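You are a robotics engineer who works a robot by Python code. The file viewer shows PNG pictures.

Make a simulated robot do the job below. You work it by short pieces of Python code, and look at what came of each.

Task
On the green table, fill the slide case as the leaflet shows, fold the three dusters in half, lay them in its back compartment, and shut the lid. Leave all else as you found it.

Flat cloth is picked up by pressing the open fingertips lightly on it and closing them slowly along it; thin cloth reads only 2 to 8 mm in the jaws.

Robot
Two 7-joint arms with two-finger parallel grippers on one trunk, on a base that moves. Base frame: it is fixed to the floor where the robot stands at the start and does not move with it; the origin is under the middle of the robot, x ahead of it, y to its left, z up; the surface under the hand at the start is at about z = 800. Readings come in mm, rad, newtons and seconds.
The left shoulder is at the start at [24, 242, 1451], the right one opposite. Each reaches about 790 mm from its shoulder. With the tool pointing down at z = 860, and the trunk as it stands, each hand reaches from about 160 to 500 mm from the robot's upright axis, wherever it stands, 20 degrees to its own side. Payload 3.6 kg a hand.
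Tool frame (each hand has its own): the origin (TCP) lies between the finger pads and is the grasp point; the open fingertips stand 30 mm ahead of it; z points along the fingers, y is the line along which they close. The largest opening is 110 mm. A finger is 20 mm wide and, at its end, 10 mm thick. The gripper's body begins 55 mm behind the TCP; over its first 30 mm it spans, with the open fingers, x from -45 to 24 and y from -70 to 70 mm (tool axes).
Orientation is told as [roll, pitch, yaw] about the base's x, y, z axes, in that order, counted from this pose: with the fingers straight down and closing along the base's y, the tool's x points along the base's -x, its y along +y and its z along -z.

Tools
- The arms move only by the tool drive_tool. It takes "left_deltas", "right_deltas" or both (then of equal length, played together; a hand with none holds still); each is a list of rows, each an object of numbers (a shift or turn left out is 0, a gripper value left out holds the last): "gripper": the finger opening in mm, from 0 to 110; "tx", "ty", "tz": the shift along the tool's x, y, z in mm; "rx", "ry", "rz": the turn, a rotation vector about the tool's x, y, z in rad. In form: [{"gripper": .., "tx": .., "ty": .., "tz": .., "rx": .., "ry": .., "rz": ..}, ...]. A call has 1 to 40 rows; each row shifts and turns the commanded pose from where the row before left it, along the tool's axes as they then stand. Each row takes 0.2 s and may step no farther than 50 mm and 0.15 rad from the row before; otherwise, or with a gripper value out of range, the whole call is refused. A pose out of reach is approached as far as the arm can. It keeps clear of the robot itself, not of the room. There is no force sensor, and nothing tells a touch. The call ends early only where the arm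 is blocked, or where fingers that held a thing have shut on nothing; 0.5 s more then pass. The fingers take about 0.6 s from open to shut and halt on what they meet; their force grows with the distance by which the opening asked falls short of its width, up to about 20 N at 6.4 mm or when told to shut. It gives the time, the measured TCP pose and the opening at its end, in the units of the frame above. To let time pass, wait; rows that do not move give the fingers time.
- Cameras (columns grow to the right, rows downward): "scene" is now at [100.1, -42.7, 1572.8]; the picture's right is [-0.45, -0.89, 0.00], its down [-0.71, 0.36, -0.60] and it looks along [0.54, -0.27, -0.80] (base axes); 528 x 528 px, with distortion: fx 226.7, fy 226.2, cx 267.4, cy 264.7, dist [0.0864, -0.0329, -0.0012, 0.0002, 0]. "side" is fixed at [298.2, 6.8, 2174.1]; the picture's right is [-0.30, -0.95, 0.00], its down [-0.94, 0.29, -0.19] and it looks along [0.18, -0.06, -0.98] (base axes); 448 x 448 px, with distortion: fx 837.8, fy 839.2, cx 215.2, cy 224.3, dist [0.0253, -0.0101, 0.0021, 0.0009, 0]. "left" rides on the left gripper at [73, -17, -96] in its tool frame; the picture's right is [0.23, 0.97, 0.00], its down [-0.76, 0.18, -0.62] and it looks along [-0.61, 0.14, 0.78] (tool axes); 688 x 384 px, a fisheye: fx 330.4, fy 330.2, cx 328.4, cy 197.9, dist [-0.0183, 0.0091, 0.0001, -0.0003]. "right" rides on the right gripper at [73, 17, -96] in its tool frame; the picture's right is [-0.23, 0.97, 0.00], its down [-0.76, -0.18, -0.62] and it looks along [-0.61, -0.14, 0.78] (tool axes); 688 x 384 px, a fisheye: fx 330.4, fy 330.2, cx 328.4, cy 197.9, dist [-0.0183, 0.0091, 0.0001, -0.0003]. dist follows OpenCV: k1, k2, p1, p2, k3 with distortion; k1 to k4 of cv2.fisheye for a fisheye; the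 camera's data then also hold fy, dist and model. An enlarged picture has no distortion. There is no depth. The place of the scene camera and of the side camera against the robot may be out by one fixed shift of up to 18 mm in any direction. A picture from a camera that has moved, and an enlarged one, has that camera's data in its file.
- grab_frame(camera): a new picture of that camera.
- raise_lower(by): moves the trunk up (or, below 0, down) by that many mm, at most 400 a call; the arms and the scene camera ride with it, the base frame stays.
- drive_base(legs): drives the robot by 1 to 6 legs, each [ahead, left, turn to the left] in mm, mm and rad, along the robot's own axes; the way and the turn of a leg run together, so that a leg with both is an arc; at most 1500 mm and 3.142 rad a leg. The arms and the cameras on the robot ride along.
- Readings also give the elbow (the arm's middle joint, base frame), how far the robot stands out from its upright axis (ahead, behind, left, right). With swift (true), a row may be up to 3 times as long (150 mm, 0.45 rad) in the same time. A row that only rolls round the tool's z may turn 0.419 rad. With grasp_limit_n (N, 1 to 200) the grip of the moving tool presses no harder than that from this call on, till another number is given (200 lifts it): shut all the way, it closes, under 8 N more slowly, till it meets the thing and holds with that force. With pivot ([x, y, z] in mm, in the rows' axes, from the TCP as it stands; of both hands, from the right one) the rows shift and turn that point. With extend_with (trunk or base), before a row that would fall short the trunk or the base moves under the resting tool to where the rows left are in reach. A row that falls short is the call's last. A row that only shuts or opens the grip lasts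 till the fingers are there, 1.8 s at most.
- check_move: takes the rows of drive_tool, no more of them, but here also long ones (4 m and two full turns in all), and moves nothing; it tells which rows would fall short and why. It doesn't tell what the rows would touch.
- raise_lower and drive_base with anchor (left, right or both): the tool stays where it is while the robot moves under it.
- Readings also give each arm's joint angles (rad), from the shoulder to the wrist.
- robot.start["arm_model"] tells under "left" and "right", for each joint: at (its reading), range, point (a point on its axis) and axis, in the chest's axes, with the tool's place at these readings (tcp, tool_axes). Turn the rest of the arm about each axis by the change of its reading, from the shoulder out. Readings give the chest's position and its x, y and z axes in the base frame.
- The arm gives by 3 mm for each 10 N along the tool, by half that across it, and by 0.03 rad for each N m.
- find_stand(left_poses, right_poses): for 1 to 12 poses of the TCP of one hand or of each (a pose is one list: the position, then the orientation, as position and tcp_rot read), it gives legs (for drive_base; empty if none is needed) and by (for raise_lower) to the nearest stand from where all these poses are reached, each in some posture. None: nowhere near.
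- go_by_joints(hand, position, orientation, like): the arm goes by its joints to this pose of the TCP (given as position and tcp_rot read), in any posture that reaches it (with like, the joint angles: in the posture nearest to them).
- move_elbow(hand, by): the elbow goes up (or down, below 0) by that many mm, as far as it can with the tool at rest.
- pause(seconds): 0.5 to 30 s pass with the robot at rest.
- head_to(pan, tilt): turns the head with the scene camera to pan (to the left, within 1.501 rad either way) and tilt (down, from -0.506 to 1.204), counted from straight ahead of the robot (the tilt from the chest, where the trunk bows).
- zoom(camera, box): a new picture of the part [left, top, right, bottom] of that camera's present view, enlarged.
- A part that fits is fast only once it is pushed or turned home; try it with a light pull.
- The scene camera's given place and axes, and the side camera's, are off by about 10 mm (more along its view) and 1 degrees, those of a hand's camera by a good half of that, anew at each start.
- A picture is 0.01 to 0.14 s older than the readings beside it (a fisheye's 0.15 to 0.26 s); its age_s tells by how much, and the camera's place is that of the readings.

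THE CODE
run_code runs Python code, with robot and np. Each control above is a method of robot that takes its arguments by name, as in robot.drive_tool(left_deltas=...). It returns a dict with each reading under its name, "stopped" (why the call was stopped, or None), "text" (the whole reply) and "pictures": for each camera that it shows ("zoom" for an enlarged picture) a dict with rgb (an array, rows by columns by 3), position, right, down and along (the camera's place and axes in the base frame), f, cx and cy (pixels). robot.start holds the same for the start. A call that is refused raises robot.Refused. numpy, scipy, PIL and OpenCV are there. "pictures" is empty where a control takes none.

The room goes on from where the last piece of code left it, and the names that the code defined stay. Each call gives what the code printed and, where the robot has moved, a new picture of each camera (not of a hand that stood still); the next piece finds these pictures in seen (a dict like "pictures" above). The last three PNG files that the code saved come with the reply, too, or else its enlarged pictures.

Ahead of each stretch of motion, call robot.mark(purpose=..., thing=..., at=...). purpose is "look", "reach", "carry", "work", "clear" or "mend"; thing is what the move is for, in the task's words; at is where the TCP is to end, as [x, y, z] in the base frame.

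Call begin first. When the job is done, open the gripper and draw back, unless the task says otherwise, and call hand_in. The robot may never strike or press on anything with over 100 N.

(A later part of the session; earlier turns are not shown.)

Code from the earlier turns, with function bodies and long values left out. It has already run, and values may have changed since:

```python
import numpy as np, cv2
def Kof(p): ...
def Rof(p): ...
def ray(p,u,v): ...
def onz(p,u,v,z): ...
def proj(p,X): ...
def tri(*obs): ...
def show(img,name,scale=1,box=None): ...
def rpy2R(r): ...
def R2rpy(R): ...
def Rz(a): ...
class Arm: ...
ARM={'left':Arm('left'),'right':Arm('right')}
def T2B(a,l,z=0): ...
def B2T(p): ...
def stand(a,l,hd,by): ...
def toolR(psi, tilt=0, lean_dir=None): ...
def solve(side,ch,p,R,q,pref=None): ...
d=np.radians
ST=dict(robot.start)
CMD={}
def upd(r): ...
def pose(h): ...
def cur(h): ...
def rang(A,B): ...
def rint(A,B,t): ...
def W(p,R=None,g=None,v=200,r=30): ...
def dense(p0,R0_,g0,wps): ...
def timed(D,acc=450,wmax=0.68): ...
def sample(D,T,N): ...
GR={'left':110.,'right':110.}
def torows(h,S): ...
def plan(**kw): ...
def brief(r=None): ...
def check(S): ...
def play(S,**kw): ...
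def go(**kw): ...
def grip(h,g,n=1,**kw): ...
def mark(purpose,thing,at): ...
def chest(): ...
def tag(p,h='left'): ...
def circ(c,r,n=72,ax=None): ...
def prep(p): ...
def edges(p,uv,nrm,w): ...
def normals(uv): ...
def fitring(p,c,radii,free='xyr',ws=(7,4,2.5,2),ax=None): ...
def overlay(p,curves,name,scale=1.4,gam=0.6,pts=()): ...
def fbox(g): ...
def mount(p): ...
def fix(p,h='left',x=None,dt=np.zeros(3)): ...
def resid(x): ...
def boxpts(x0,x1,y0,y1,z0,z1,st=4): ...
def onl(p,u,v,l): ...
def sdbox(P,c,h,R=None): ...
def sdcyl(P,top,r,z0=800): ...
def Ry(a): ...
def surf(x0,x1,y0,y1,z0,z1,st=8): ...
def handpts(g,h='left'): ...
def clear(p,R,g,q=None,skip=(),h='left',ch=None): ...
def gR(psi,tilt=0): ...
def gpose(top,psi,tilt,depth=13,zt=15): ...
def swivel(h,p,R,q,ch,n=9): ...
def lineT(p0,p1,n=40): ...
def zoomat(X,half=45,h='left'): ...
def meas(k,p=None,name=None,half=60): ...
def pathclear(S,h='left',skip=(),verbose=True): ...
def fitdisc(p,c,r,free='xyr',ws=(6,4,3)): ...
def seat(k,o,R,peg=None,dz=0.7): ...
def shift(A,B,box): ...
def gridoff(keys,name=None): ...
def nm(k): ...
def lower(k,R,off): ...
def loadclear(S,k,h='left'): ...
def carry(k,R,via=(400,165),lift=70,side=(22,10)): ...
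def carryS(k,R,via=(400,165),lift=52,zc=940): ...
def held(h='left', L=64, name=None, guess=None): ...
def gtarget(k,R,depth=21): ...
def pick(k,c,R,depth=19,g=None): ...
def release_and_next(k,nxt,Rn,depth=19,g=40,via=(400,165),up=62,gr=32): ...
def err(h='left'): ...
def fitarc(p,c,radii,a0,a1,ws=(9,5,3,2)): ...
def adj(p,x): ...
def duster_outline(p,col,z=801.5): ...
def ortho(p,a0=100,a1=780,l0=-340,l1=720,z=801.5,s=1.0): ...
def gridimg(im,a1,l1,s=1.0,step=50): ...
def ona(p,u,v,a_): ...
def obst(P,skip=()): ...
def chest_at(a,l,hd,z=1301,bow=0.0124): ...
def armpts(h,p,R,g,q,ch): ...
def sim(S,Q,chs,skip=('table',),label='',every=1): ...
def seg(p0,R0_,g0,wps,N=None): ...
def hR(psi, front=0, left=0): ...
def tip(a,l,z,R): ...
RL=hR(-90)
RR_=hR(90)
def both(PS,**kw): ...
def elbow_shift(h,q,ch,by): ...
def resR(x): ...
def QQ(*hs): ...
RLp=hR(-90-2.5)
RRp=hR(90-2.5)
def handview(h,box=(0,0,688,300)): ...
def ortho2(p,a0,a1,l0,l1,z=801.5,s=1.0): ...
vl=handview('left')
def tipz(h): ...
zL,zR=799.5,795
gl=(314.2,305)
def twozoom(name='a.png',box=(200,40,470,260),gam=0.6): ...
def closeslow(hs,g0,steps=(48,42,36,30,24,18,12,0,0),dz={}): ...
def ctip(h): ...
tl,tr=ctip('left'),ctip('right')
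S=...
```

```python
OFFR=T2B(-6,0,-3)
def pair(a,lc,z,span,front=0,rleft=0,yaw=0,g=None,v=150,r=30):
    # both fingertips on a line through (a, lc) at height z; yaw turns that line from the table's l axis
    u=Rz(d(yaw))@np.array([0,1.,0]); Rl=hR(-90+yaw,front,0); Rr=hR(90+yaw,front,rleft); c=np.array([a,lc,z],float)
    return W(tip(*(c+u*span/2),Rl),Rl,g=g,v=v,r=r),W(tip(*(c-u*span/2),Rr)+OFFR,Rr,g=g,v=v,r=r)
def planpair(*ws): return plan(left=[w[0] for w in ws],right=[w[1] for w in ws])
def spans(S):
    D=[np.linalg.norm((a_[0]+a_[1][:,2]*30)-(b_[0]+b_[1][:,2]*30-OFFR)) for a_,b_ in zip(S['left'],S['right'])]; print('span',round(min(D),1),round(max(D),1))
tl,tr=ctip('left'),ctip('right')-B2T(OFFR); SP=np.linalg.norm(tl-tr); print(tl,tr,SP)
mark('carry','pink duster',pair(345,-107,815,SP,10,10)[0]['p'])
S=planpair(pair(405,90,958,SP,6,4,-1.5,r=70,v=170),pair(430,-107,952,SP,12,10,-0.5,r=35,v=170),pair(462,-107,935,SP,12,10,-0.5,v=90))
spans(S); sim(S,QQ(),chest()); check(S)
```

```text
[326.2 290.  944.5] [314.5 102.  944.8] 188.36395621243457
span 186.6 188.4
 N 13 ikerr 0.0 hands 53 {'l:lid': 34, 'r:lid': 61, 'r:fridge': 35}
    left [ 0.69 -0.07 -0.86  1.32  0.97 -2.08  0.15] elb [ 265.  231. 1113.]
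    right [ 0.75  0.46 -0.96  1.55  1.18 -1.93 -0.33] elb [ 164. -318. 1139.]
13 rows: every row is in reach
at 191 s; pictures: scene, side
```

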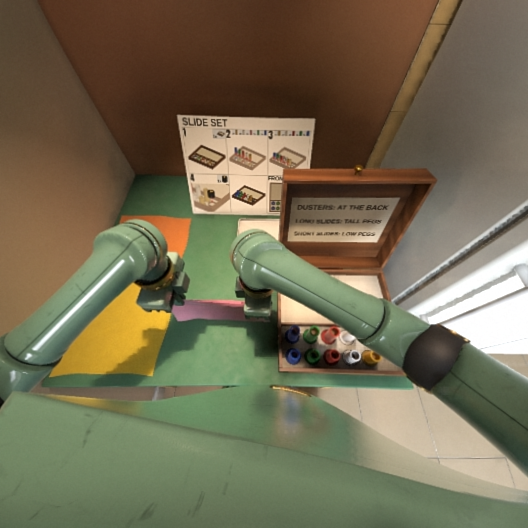

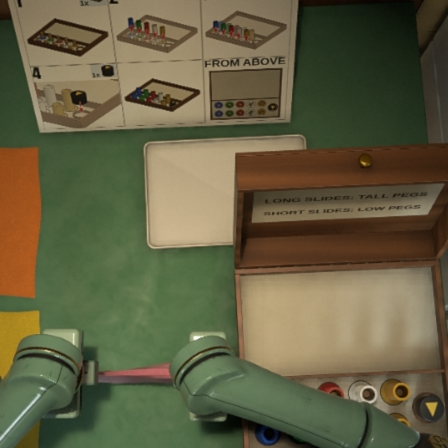

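```python
r=play(S); brief()
twozoom('a.png',(170,0,490,260))
show(robot.zoom(camera='scene', box=[265,220,415,370])['pictures']['zoom']['rgb'],'b.png',1.8)
```

```text
left rows 13 err [-1.  -1.9  1. ] 0.001
right rows 13 err [-0.4 -0.9  0. ] 0.003
left T [456.1 -15.  965.3] rpy [ 0.21  0.   -1.84] g 3.2 q [ 0.72 -0.04 -0.92  1.32  1.02 -2.06  0.19] elbT [ 273.  235. 1119.]
right T [ 448.8 -197.1  960.9] rpy [-0.21  0.17  1.3 ] g 3.2 q [ 0.75  0.46 -0.96  1.55  1.19 -1.93 -0.33] elbT [ 164. -319. 1140.]
t 194.3 stopped None chest [30.2, 68.4, 1349.7] base [17.4, 75.3, -0.445]
at 196 s; pictures: scene, right, left, side, a.png, b.png
```

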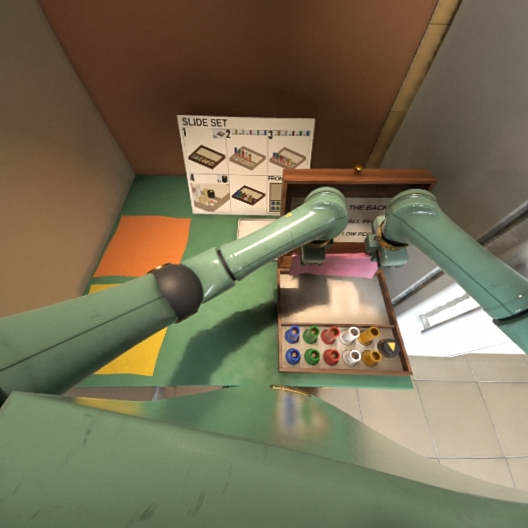

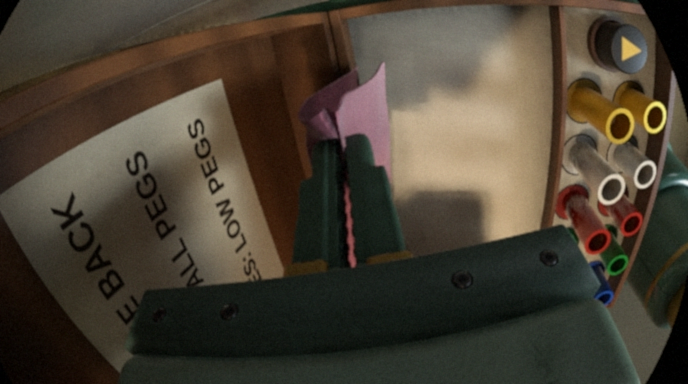

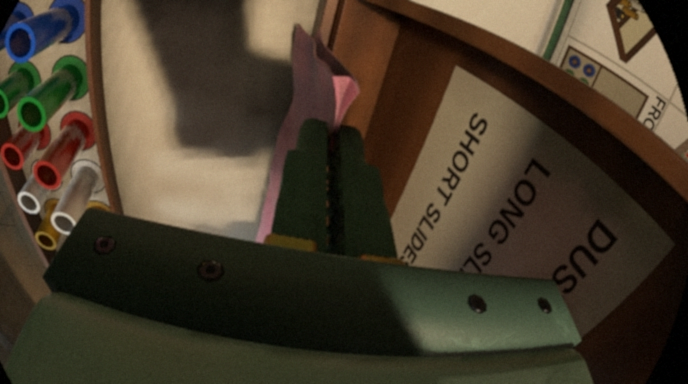

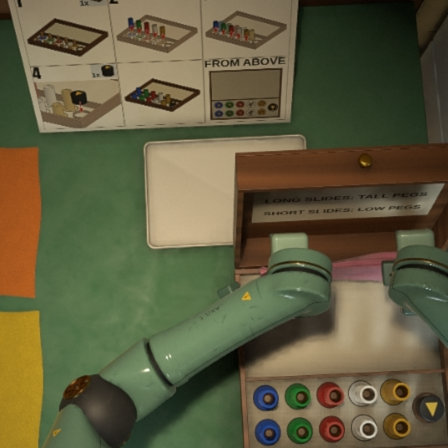

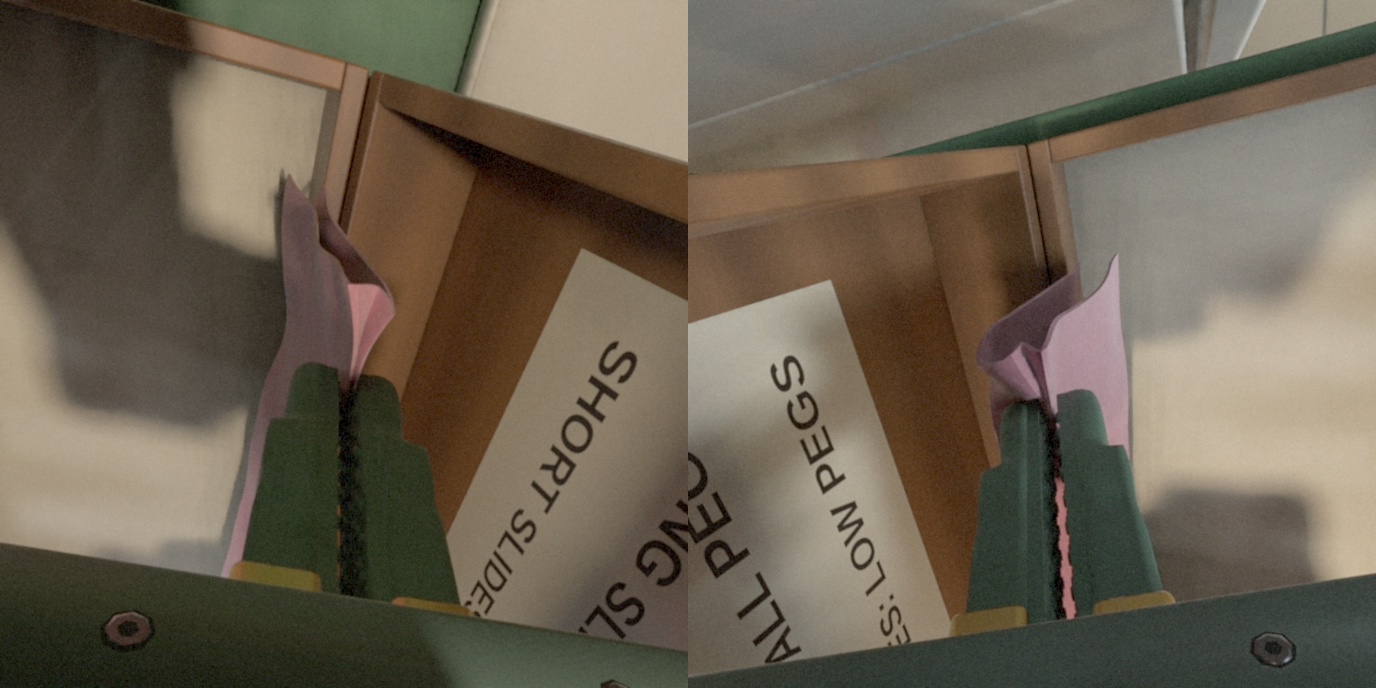

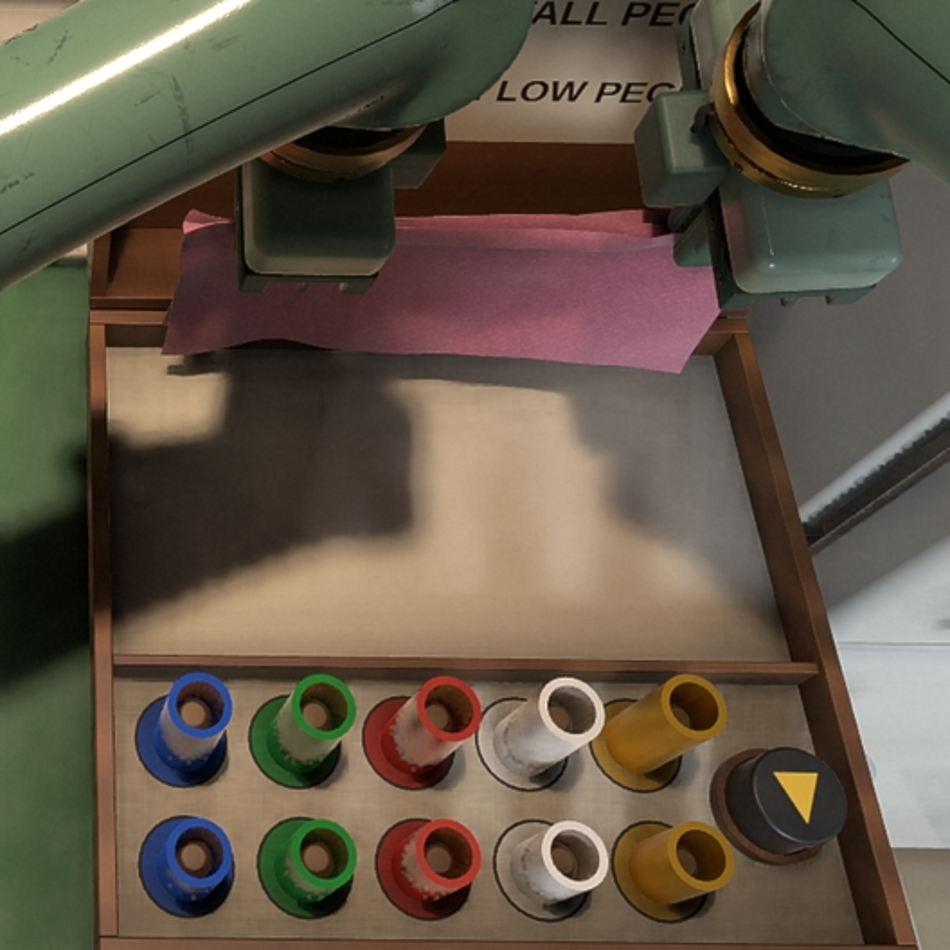

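```python
S=planpair(pair(455,-107,915,SP,12,10,-0.5,r=8,v=60),pair(425,-107,893,SP,12,10,-0.5,r=15,v=60),pair(345,-107,817,SP,10,10,-0.5,v=70))
spans(S); sim(S,QQ(),chest())
r=play(S); brief()
twozoom('a.png',(100,0,560,300))
show(robot.zoom(camera='scene', box=[265,220,415,370])['pictures']['zoom']['rgb'],'b.png',1.8)
```

```text
span 188.4 188.4
 N 13 ikerr 0.0 hands 53 {'l:lid': 35, 'l:rim': 20, 'l:slides': 17, 'r:lid': 69, 'r:fridge': 35, 'r:rim': 11, 'r:slides': 12}
    left [ 0.47 -0.   -1.13  1.34  0.78 -1.79  0.25] elb [ 209.  257. 1071.]
    right [ 0.46  0.58 -1.08  1.66  0.89 -1.65 -0.3 ] elb [  81. -337. 1104.]
left rows 13 err [ 0.2 -2.2 -0. ] 0.006
right rows 13 err [-0.1 -0.6 -0.6] 0.006
left T [341.4 -14.9 846.5] rpy [ 0.18  0.   -1.84] g 3.2 q [ 0.47 -0.01 -1.12  1.33  0.76 -1.79  0.24] elbT [ 207.  254. 1071.]
right T [ 333.  -196.6  842.5] rpy [-0.18  0.17  1.3 ] g 3.2 q [ 0.45  0.59 -1.07  1.66  0.89 -1.64 -0.31] elbT [  81. -339. 1104.]
t 198.6 stopped None chest [30.3, 68.6, 1349.7] base [17.4, 75.3, -0.443]
at 199 s; pictures: scene, right, left, side, a.png, b.png
```

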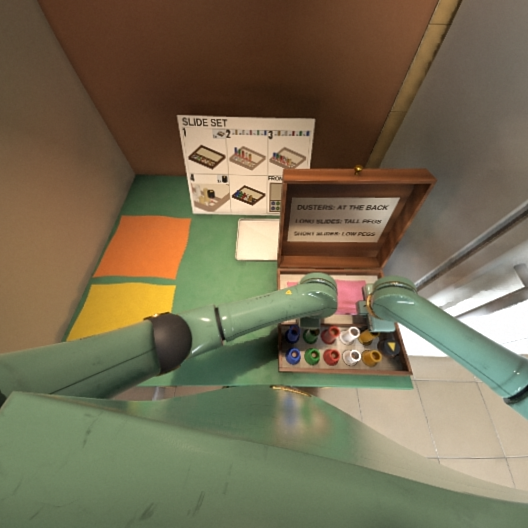

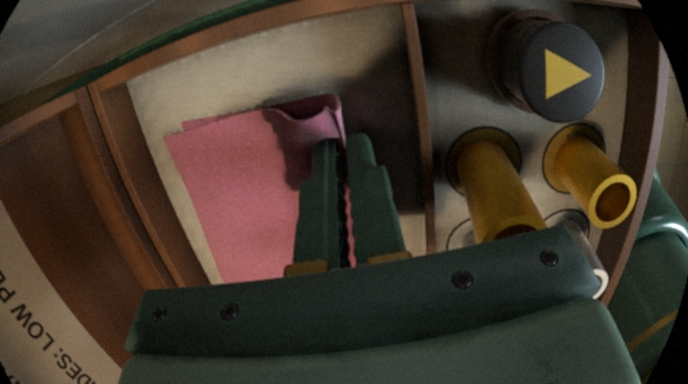

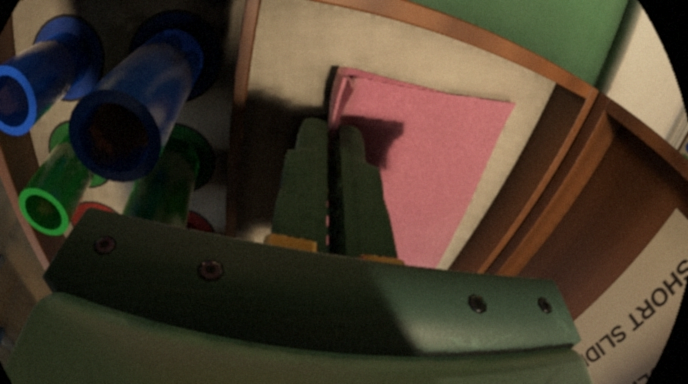

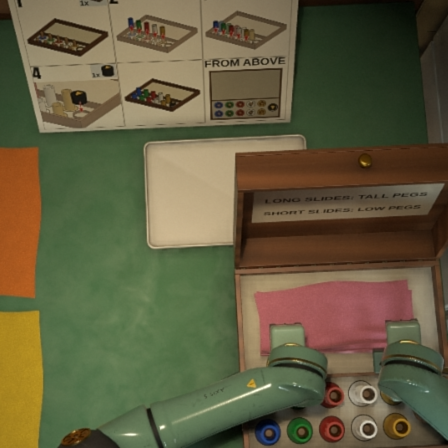

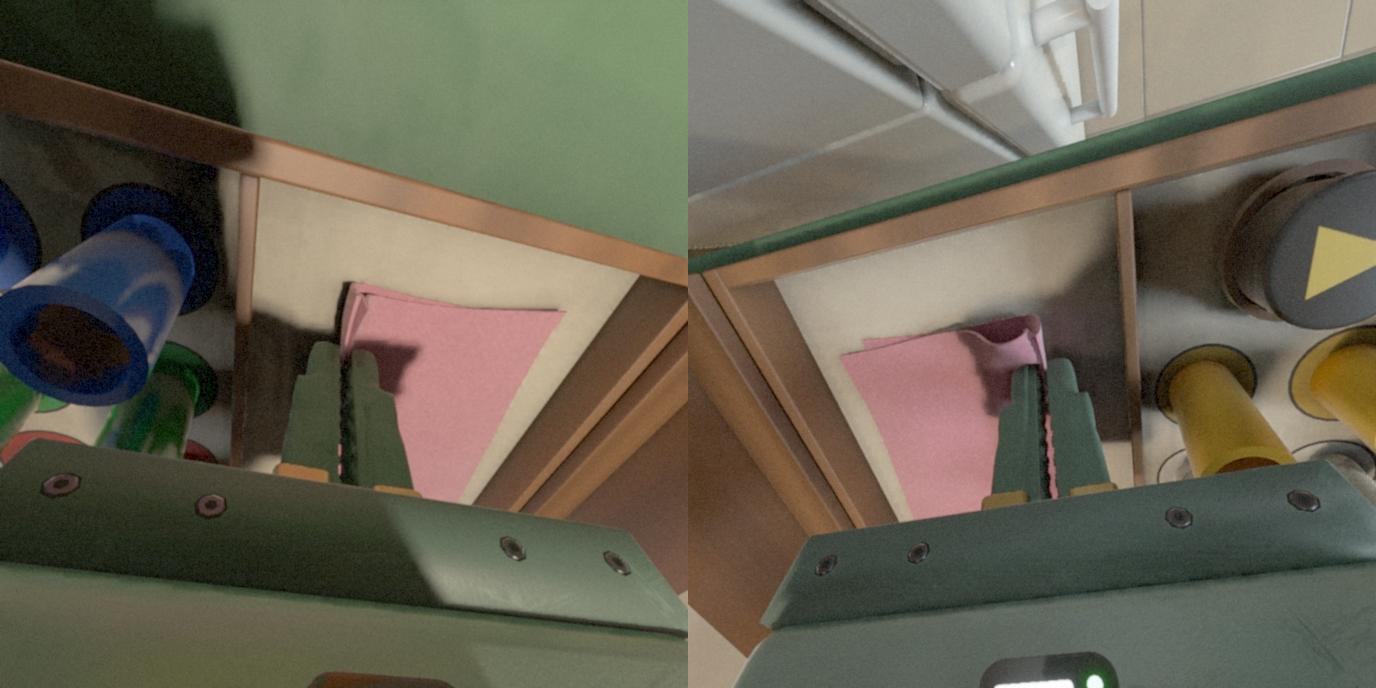

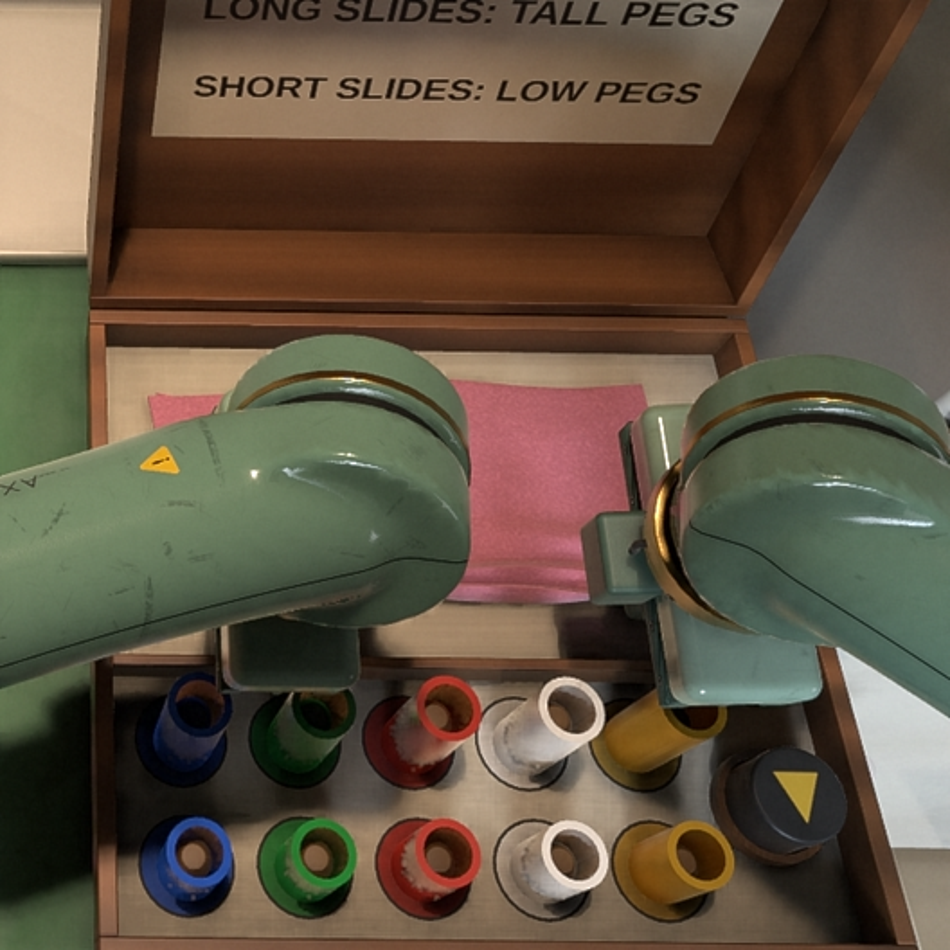

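```python
def openboth(g):
    r=upd(robot.drive_tool(left_deltas=[dict(gripper=float(g))],right_deltas=[dict(gripper=float(g))])); GR['left']=GR['right']=float(g); print(ST['left_gripper_width'],ST['right_gripper_width'],r['stopped'])
mark('clear','pink duster',pair(345,-107,880,SP,10,10)[0]['p'])
openboth(20)
S=planpair(pair(338,-107,835,SP,8,10,-0.5,r=8,v=60),pair(345,-107,885,SP,8,10,-0.5,v=120)); sim(S,QQ(),chest())
r=play(S)
twozoom('a.png',(100,0,560,300))
show(robot.zoom(camera='scene', box=[265,220,415,370])['pictures']['zoom']['rgb'],'b.png',1.8)
```

```text
20.4 20.0 None
 N 5 ikerr 0.0 hands 53 {'l:rim': 13, 'l:slides': 20, 'r:fridge': 51, 'r:rim': 4, 'r:slides': 12}
    left [ 0.45 -0.02 -1.    1.54  0.95 -2.14  0.35] elb [ 206.  253. 1070.]
    right [ 0.51  0.63 -1.01  1.85  1.13 -1.94 -0.16] elb [  90. -352. 1118.]
left rows 5 err [ 0.2 -0.7 -0.1] 0.004
right rows 5 err [ 0.4 -0.5 -0.3] 0.006
at 201 s; pictures: scene, right, left, side, a.png, b.png
```

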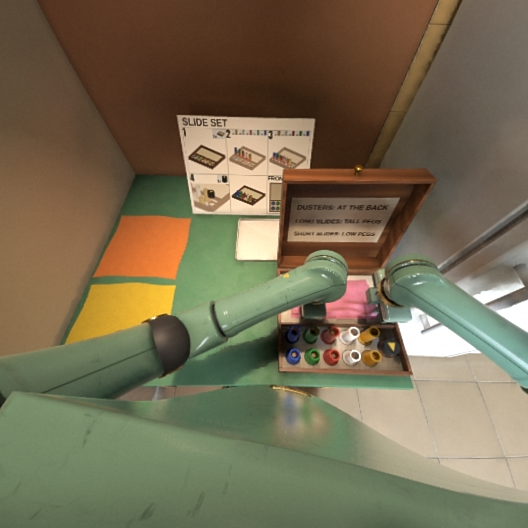

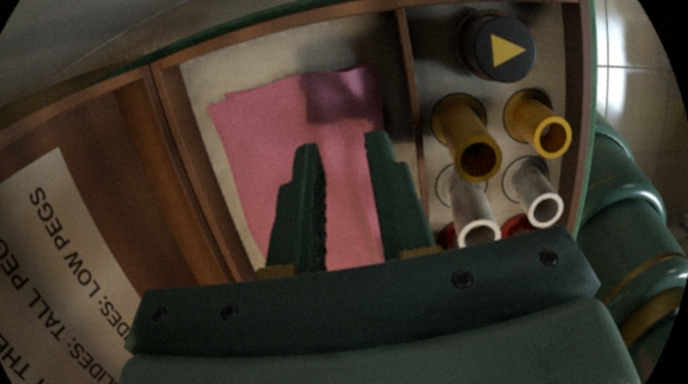

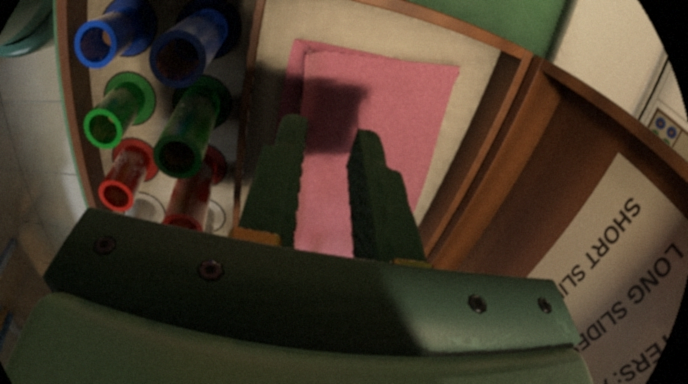

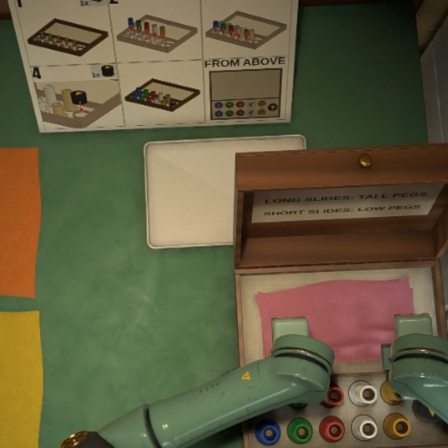

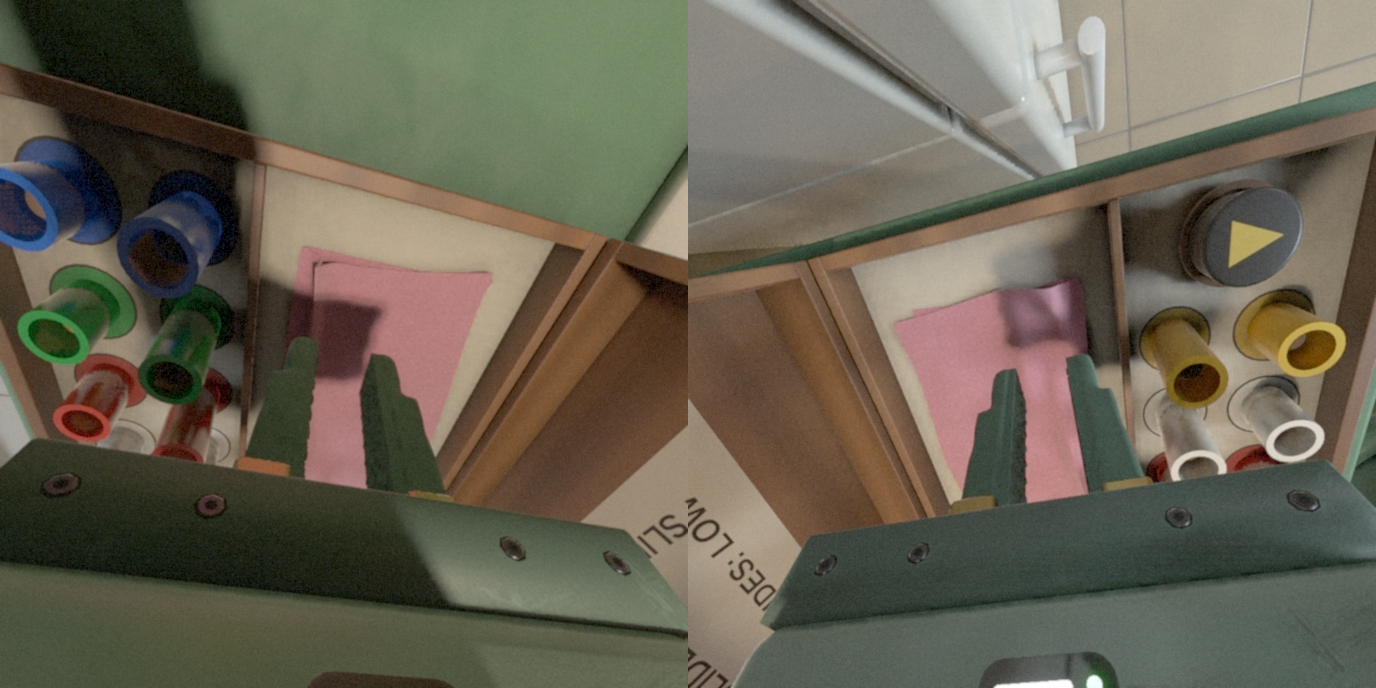

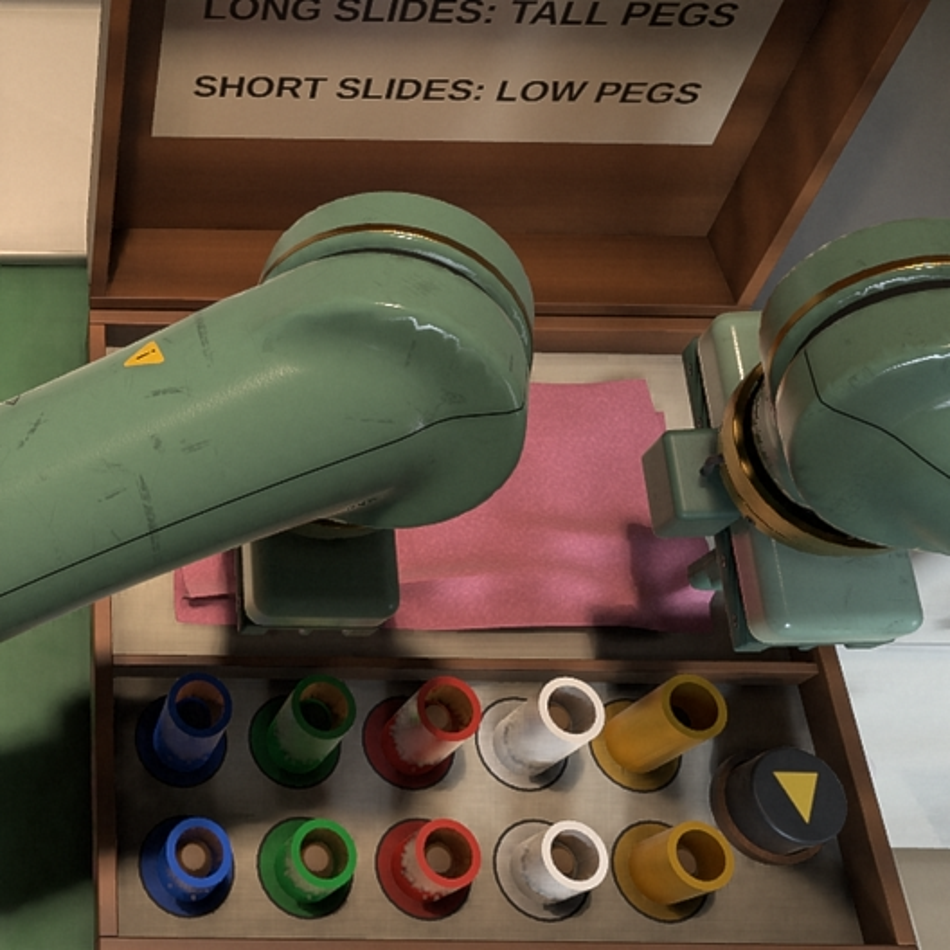

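```python
Ry_=hR(-90)
S=plan(left=[W(tip(345,60,890,Ry_),hR(-90,4),g=40,v=220,r=60),W(tip(306,384,850,Ry_),Ry_,g=108,v=220)])
Q=sim(S,QQ('left'),chest()); check(S)
PS={'left':S['left'][-1]}
Q=sim(both(PS,left=[W(tip(306,384,800,Ry_))]),Q,chest(),label='press')
Q=sim(both(PS,left=[W(tip(306,112,800,Ry_))]),Q,chest(),label='drag')
```

```text
N 12 ikerr 0.0 hands 1000000000 {'l:wall': 11, 'l:rim': 54, 'l:slides': 33}
    left [-0.19  1.03 -0.45  2.01  1.19 -1.51 -0.31] elb [ 108.  567. 1175.]
12 rows: every row is in reach
press N 3 ikerr 0.0 hands 1000000000 {'l:wall': 17}
    left [-0.16  0.91 -0.49  1.84  1.08 -1.42 -0.43] elb [ 101.  545. 1146.]
drag N 9 ikerr 0.0 hands 1000000000 {'l:wall': 39, 'l:rim': 52, 'l:slides': 45}
    left [ 0.17  0.23 -0.81  1.66  0.87 -1.92  0.04] elb [ 141.  348. 1045.]
at 201 s; pictures: scene, side
```

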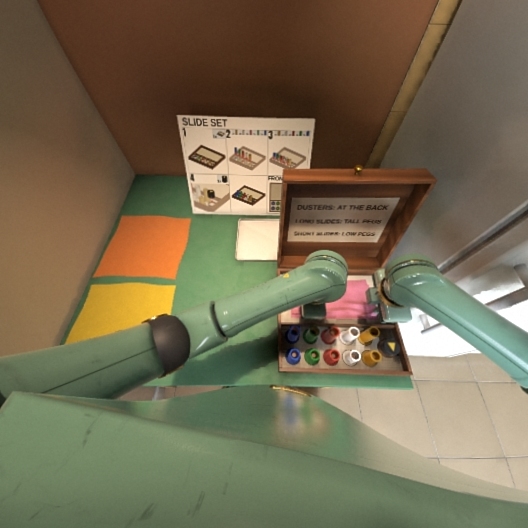

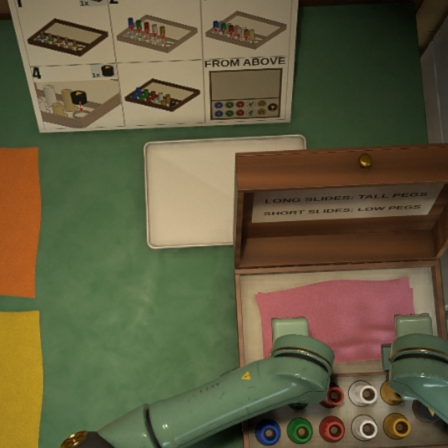

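```python
for by in(0,-30):
  for ln in(-15,-22):
    print('== elbow',by,'lean',ln)
    Ry_=hR(-90,0,ln); q=elbow_shift('left',ST['left_joint angles'],chest(),by) if by else ST['left_joint angles']
    S=plan(left=[W(tip(345,60,890,Ry_),hR(-90,4,ln/3),g=40,v=220,r=60),W(tip(306,384,845,Ry_),Ry_,g=108,v=220)])
    Q=sim(S,{'left':q},chest()); PS={'left':S['left'][-1]}
    Q=sim(both(PS,left=[W(tip(306,384,800,Ry_))]),Q,chest(),label='press')
    Q=sim(both(PS,left=[W(tip(306,112,800,Ry_))]),Q,chest(),label='drag')
Ro=hR(-135)
S=plan(left=[W(tip(345,60,890,Ro),hR(-95,4,0),g=40,v=220,r=60),W(tip(500,420,845,Ro),Ro,g=108,v=220)])
Q=sim(S,QQ('left'),chest(),label='orange'); PS={'left':S['left'][-1]}
Q=sim(both(PS,left=[W(tip(500,420,800,Ro),r=0),W(tip(350,300,800,Ro)),W(tip(228,145,800,Ro))]),Q,chest(),label='drag')
```

```text
== elbow 0 lean -15
 N 11 ikerr 0.0 hands 1000000000 {'l:wall': 43, 'l:rim': 54, 'l:slides': 33}
    left [-0.05  0.89 -0.6   2.    1.1  -1.92 -0.03] elb [ 121.  535. 1138.]
press N 3 ikerr 0.0 hands 1000000000 {'l:wall': 47}
    left [-0.04  0.81 -0.65  1.85  0.97 -1.77 -0.13] elb [ 118.  519. 1121.]
drag N 9 ikerr 0.0 hands 1000000000 {'l:wall': 68, 'l:rim': 39, 'l:slides': 21}
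    left [ 0.24  0.09 -0.88  1.49  0.87 -2.22  0.24] elb [ 154.  299. 1046.]
== elbow 0 lean -22
 N 11 ikerr 0.0 hands 1000000000 {'l:wall': 61, 'l:rim': 54, 'l:slides': 32}
    left [ 0.    0.82 -0.66  1.98  1.09 -2.12  0.1 ] elb [ 127.  517. 1121.]
press N 3 ikerr 0.0 hands 1000000000 {'l:wall': 64}
    left [ 0.02  0.76 -0.72  1.82  0.94 -1.94 -0.01] elb [ 126.  503. 1109.]
drag N 9 ikerr 0.0 hands 1000000000 {'l:wall': 84, 'l:rim': 31, 'l:slides': 10}
    left [ 0.28  0.02 -0.9   1.38  0.87 -2.34  0.33] elb [ 160.  275. 1050.]
== elbow -30 lean -15
 N 11 ikerr 0.0 hands 1000000000 {'l:rim': 54, 'l:slides': 33}
    left [-0.23  0.56 -0.22  2.    0.96 -2.12 -0.28] elb [  58.  474. 1084.]
press N 3 ikerr 0.0 hands 1000000000 {}
    left [-0.21  0.55 -0.29  1.85  0.83 -1.91 -0.36] elb [  64.  470. 1081.]
drag N 9 ikerr 0.0 hands 1000000000 {'l:rim': 39, 'l:slides': 21}
    left [ 0.1  -0.07 -0.63  1.49  0.57 -2.2  -0.  ] elb [ 108.  264. 1041.]
== elbow -30 lean -22
 N 11 ikerr 0.0 hands 1000000000 {'l:rim': 54, 'l:slides': 32}
    left [-0.19  0.52 -0.3   1.98  0.9  -2.25 -0.18] elb [  65.  460. 1075.]
press N 3 ikerr 0.0 hands 1000000000 {}
    left [-0.15  0.54 -0.39  1.82  0.78 -2.02 -0.24] elb [  75.  461. 1075.]
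drag N 9 ikerr 0.0 hands 1000000000 {'l:rim': 31, 'l:slides': 10}
    left [ 0.14 -0.11 -0.66  1.38  0.55 -2.29  0.09] elb [ 118.  246. 1045.]
orange N 13 ikerr 0.0 hands 1000000000 {'l:wall': 89, 'l:rim': 54, 'l:tray': 84, 'l:slides': 33}
    left [ 0.48  0.77 -0.59  1.23  1.37 -1.61 -1.54] elb [ 231.  489. 1146.]
drag N 13 ikerr 0.0 hands 1000000000 {'l:wall': 83, 'l:rim': 40, 'l:slides': 61}
    left [ 0.03  0.4  -0.94  1.89  0.83 -1.89 -0.6 ] elb [ 106.  405. 1053.]
at 201 s; pictures: none, as the robot has not moved
```

```python
Ry_=hR(-90,0,-12)
mark('reach','yellow duster',tip(306,384,800,Ry_))
keepR=CMD['right']
r=upd(robot.move_elbow(hand='left',by=-25)); CMD.pop('left'); brief()
S=plan(left=[W(tip(345,60,892,Ry_),hR(-90,4,-4),g=40,v=220,r=60),W(tip(306,384,845,Ry_),Ry_,g=108,v=220)])
Q=sim(S,QQ('left'),chest()); assert B2T(chest()[0]+chest()[1]@ARM['left'].fk(Q['left'])[2][3])[1]<520
r=play(S); brief()
vl=handview('left'); gridimg(ortho2(vl,140,480,260,640,s=0.4),480,640,0.4,20).save('a.png')
show(robot.zoom(camera='scene', box=[265,250,405,360])['pictures']['zoom']['rgb'],'b.png',1.8)
```

```text
left T [342.  -13.6 914.4] rpy [ 0.14  0.   -1.84] g 20.4 q [ 0.45 -0.02 -0.99  1.54  0.94 -2.14  0.35] elbT [ 205.  252. 1070.]
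right T [ 334.3 -196.6  910.8] rpy [-0.14  0.17  1.3 ] g 20.0 q [ 0.51  0.64 -1.01  1.85  1.13 -1.93 -0.17] elbT [  89. -354. 1119.]
t 201.1 stopped None chest [30.2, 68.6, 1349.7] base [17.4, 75.3, -0.443]
 N 12 ikerr 0.0 hands 1000000000 {'l:wall': 36, 'l:rim': 55, 'l:slides': 33}
    left [-0.07  0.91 -0.57  2.01  1.11 -1.84 -0.08] elb [ 118.  542. 1144.]
Traceback (most recent call last):
  File "code75", line 7, in <module>
    Q=sim(S,QQ('left'),chest()); assert B2T(chest()[0]+chest()[1]@ARM['left'].fk(Q['left'])[2][3])[1]<520
                                        ^^^^^^^^^^^^^^^^^^^^^^^^^^^^^^^^^^^^^^^^^^^^^^^^^^^^^^^^^^^^^^^^^
AssertionError
at 201 s; pictures: scene, side
```

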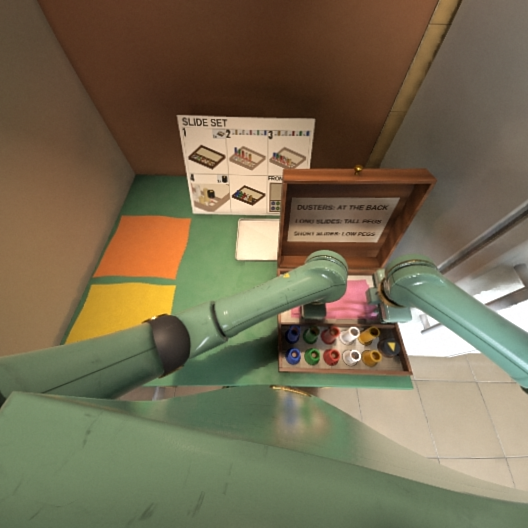

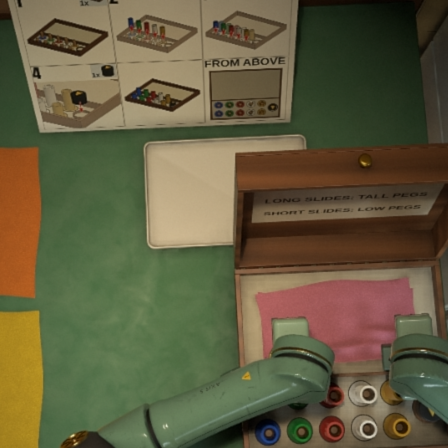

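```python
Ry_=hR(-90,0,-20)
S=plan(left=[W(tip(345,60,892,Ry_),hR(-90,4,-8),g=40,v=220,r=60),W(tip(306,386,840,Ry_),Ry_,g=108,v=200)])
Q=sim(S,QQ('left'),chest()); assert B2T(chest()[0]+chest()[1]@ARM['left'].fk(Q['left'])[2][3])[1]<528
r=play(S); brief()
vl=handview('left'); gridimg(ortho2(vl,140,480,260,640,s=0.4),480,640,0.4,20).save('a.png')
show(robot.zoom(camera='scene', box=[265,250,405,360])['pictures']['zoom']['rgb'],'b.png',1.8)
```

```text
N 12 ikerr 0.0 hands 1000000000 {'l:wall': 56, 'l:rim': 54, 'l:slides': 33}
    left [-0.01  0.84 -0.65  1.97  1.08 -2.04  0.04] elb [ 125.  522. 1126.]
left rows 12 err [ 1.  -0.5  0.8] 0.007
left T [307.1 375.5 869. ] rpy [ 0.    0.35 -1.84] g 108.4 q [ 0.01  0.85 -0.68  1.97  1.08 -2.03  0.06] elbT [ 129.  524. 1129.]
right T [ 334.2 -196.4  910.7] rpy [-0.14  0.17  1.3 ] g 20.0 q [ 0.51  0.64 -1.01  1.85  1.13 -1.93 -0.17] elbT [  89. -354. 1119.]
t 204.0 stopped None chest [30.4, 68.9, 1349.9] base [17.4, 75.3, -0.443]
at 204 s; pictures: scene, left, side, a.png, b.png
```

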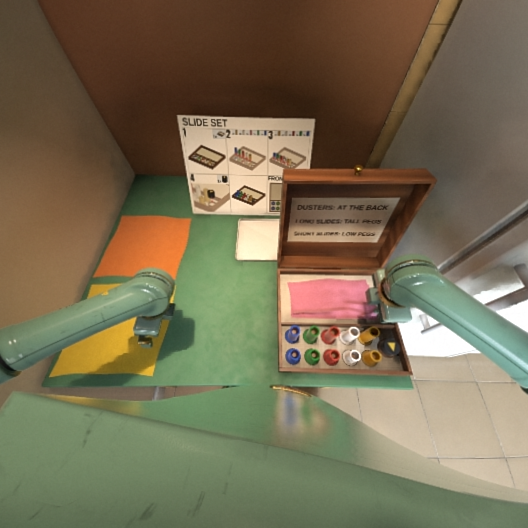

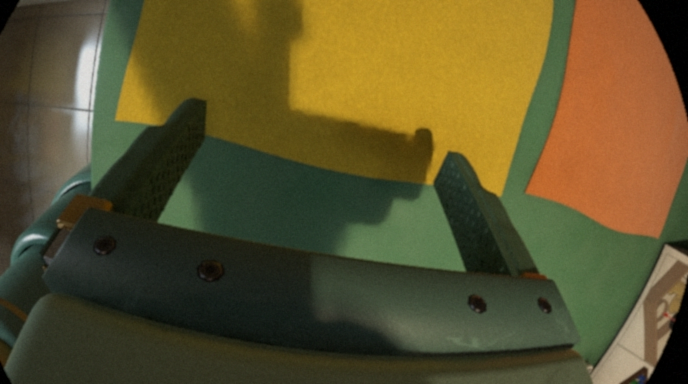

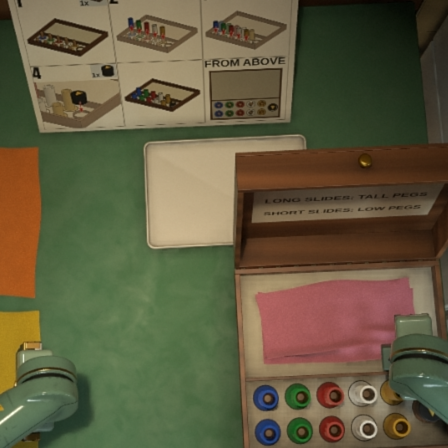

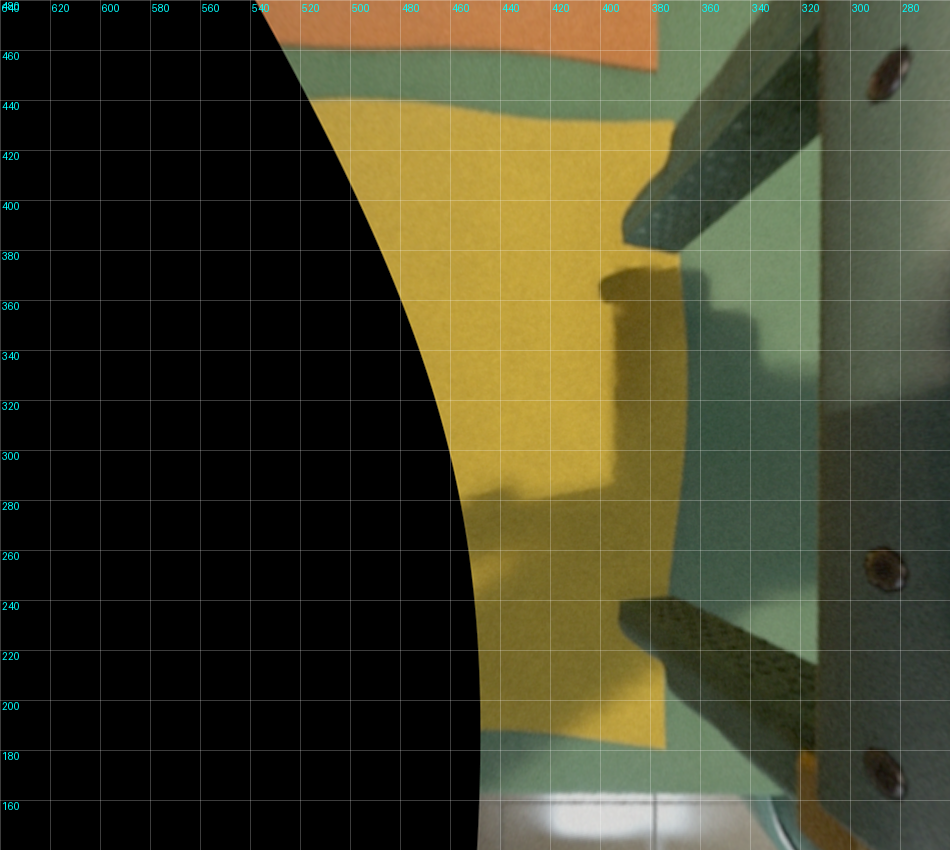

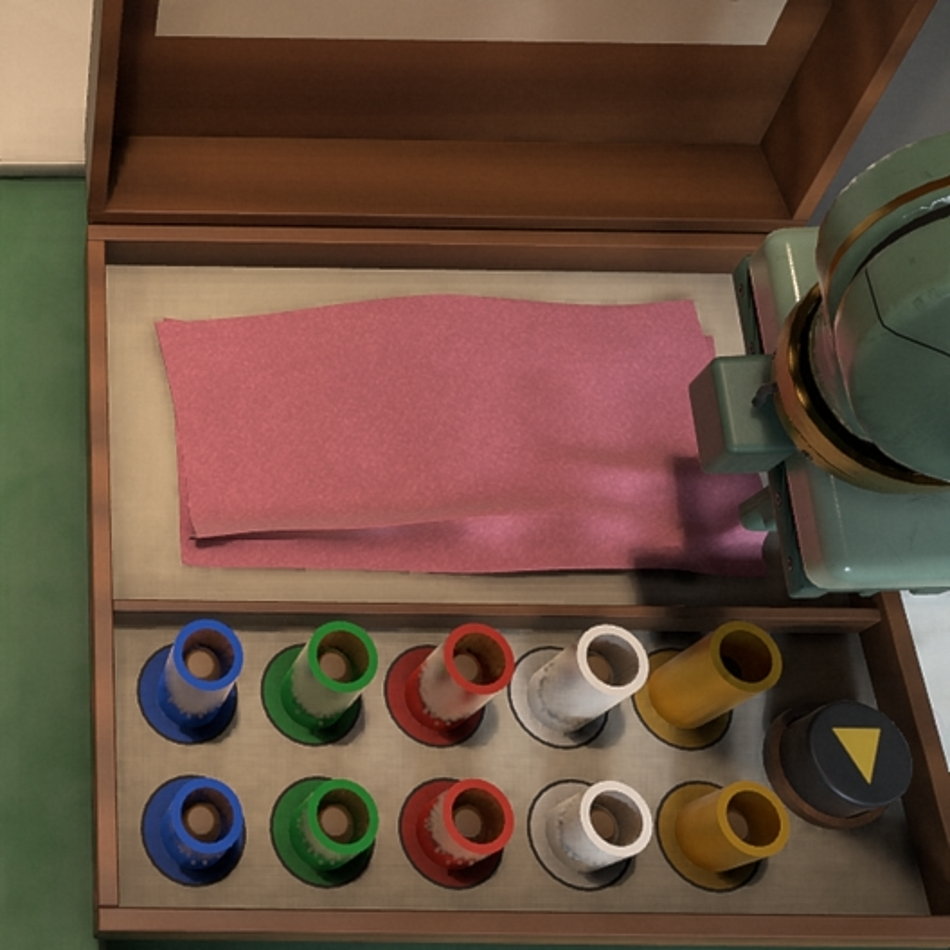

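```python
mark('reach','yellow duster',tip(307,395,802.5,Ry_))
r=go(left=[W(tip(307,395,812,Ry_),v=100,r=0),W(tip(307,395,802.3,Ry_),v=20)]); print(tipz('left'))
assert err()[2]>1.2
mark('carry','yellow duster',tip(307,118,802.5,Ry_))
r=go(left=[W(tip(307,295,802.3,Ry_),v=90)]); print(tipz('left'))
show(robot.zoom(camera='scene', box=[40,240,280,400])['pictures']['zoom']['rgb'],'b.png',1.8)
```

```text
left rows 5 err [ 1.2 -0.4  3.4] 0.008
[308.36 395.09 805.76]
left rows 7 err [2.3 1.6 2.9] 0.016
[308.9  297.54 805.35]
at 207 s; pictures: scene, left, side, b.png
```

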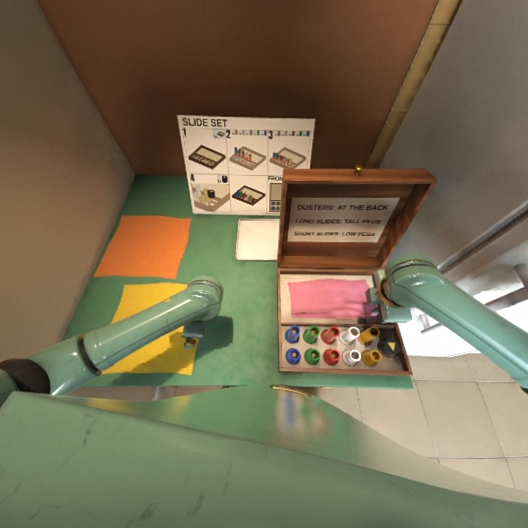

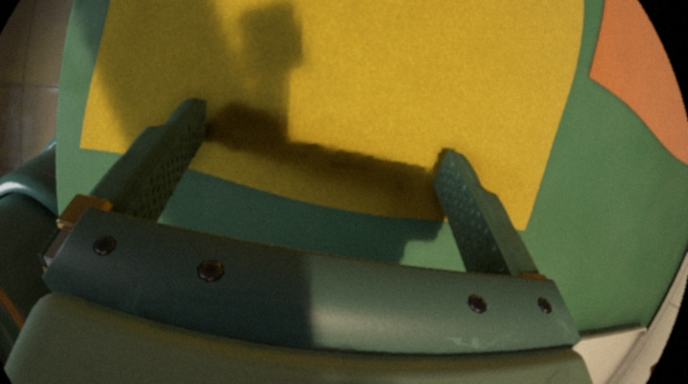

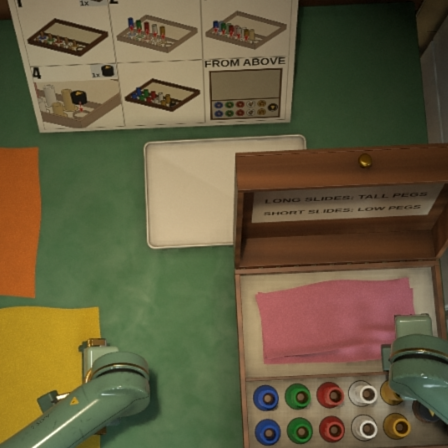

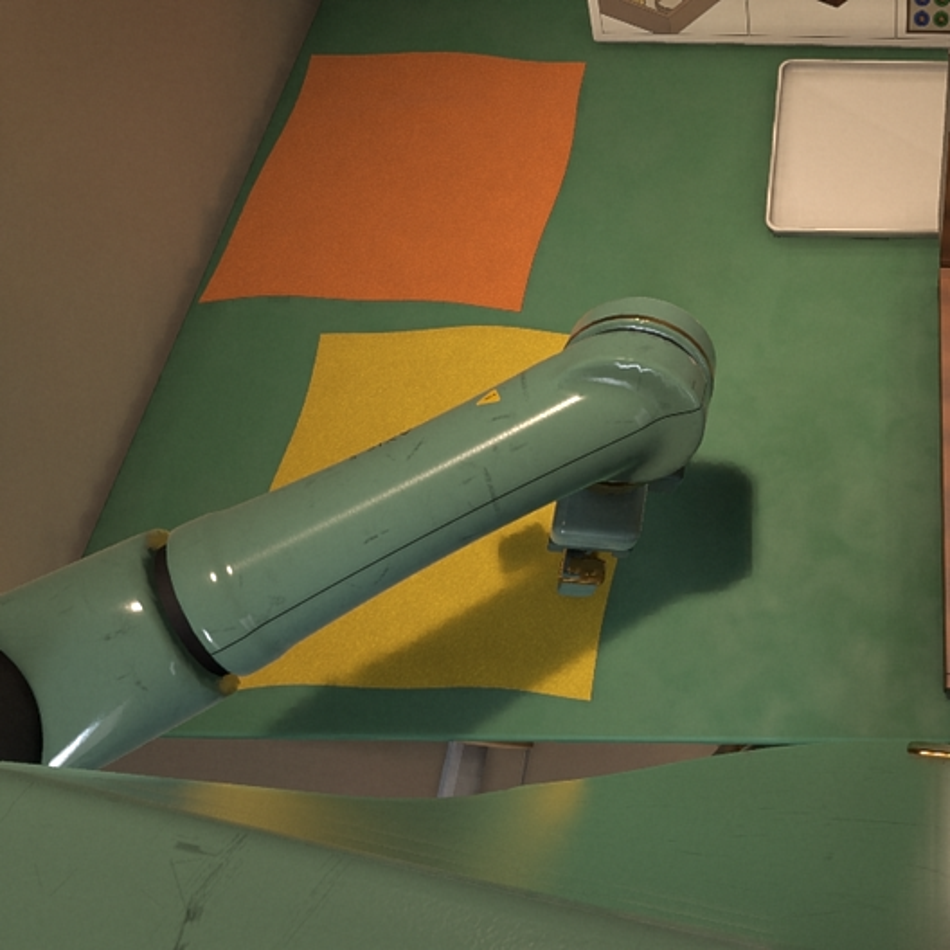

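```python
S=plan(left=[W(tip(307,124,802.3,Ry_),v=120)]); sim(S,QQ('left'),chest())
r=play(S); print(tipz('left'))
mark('reach','yellow duster',tip(310,316,800,RL))
S=plan(left=[W(tip(307,128,835,Ry_),v=100,r=15),W(tip(310,316,845,RL),RL,g=40,v=200)],
       right=[W(tip(345,-80,910,hR(90,4,5))+OFFR,hR(90,4,5),g=40,v=220,r=50),W(tip(312,70,900,RR_)+OFFR,RR_,v=220,r=40),W(tip(308,131,848,RR_)+OFFR,RR_,g=40,v=200)])
Q=sim(S,QQ(),chest()); check(S)
```

```text
N 9 ikerr 0.0 hands 1000000000 {'l:rim': 36, 'l:slides': 25}
    left [ 0.26  0.08 -0.9   1.45  0.9  -2.32  0.32] elb [ 160.  295. 1049.]
left rows 9 err [1.6 1.8 2.7] 0.016
[308.15 126.54 805.15]
 N 11 ikerr 0.0 hands 84 {'l:wall': 65, 'l:rim': 44, 'l:slides': 29, 'r:fridge': 59, 'r:rim': 54, 'r:slides': 26}
    left [-0.1   0.76 -0.47  2.02  1.14 -1.8  -0.19] elb [ 103.  513. 1113.]
    right [ 0.55 -0.17 -1.27  1.27  1.06 -1.92  0.12] elb [ 153. -116. 1089.]
11 rows: every row is in reach
at 209 s; pictures: scene, left, side
```

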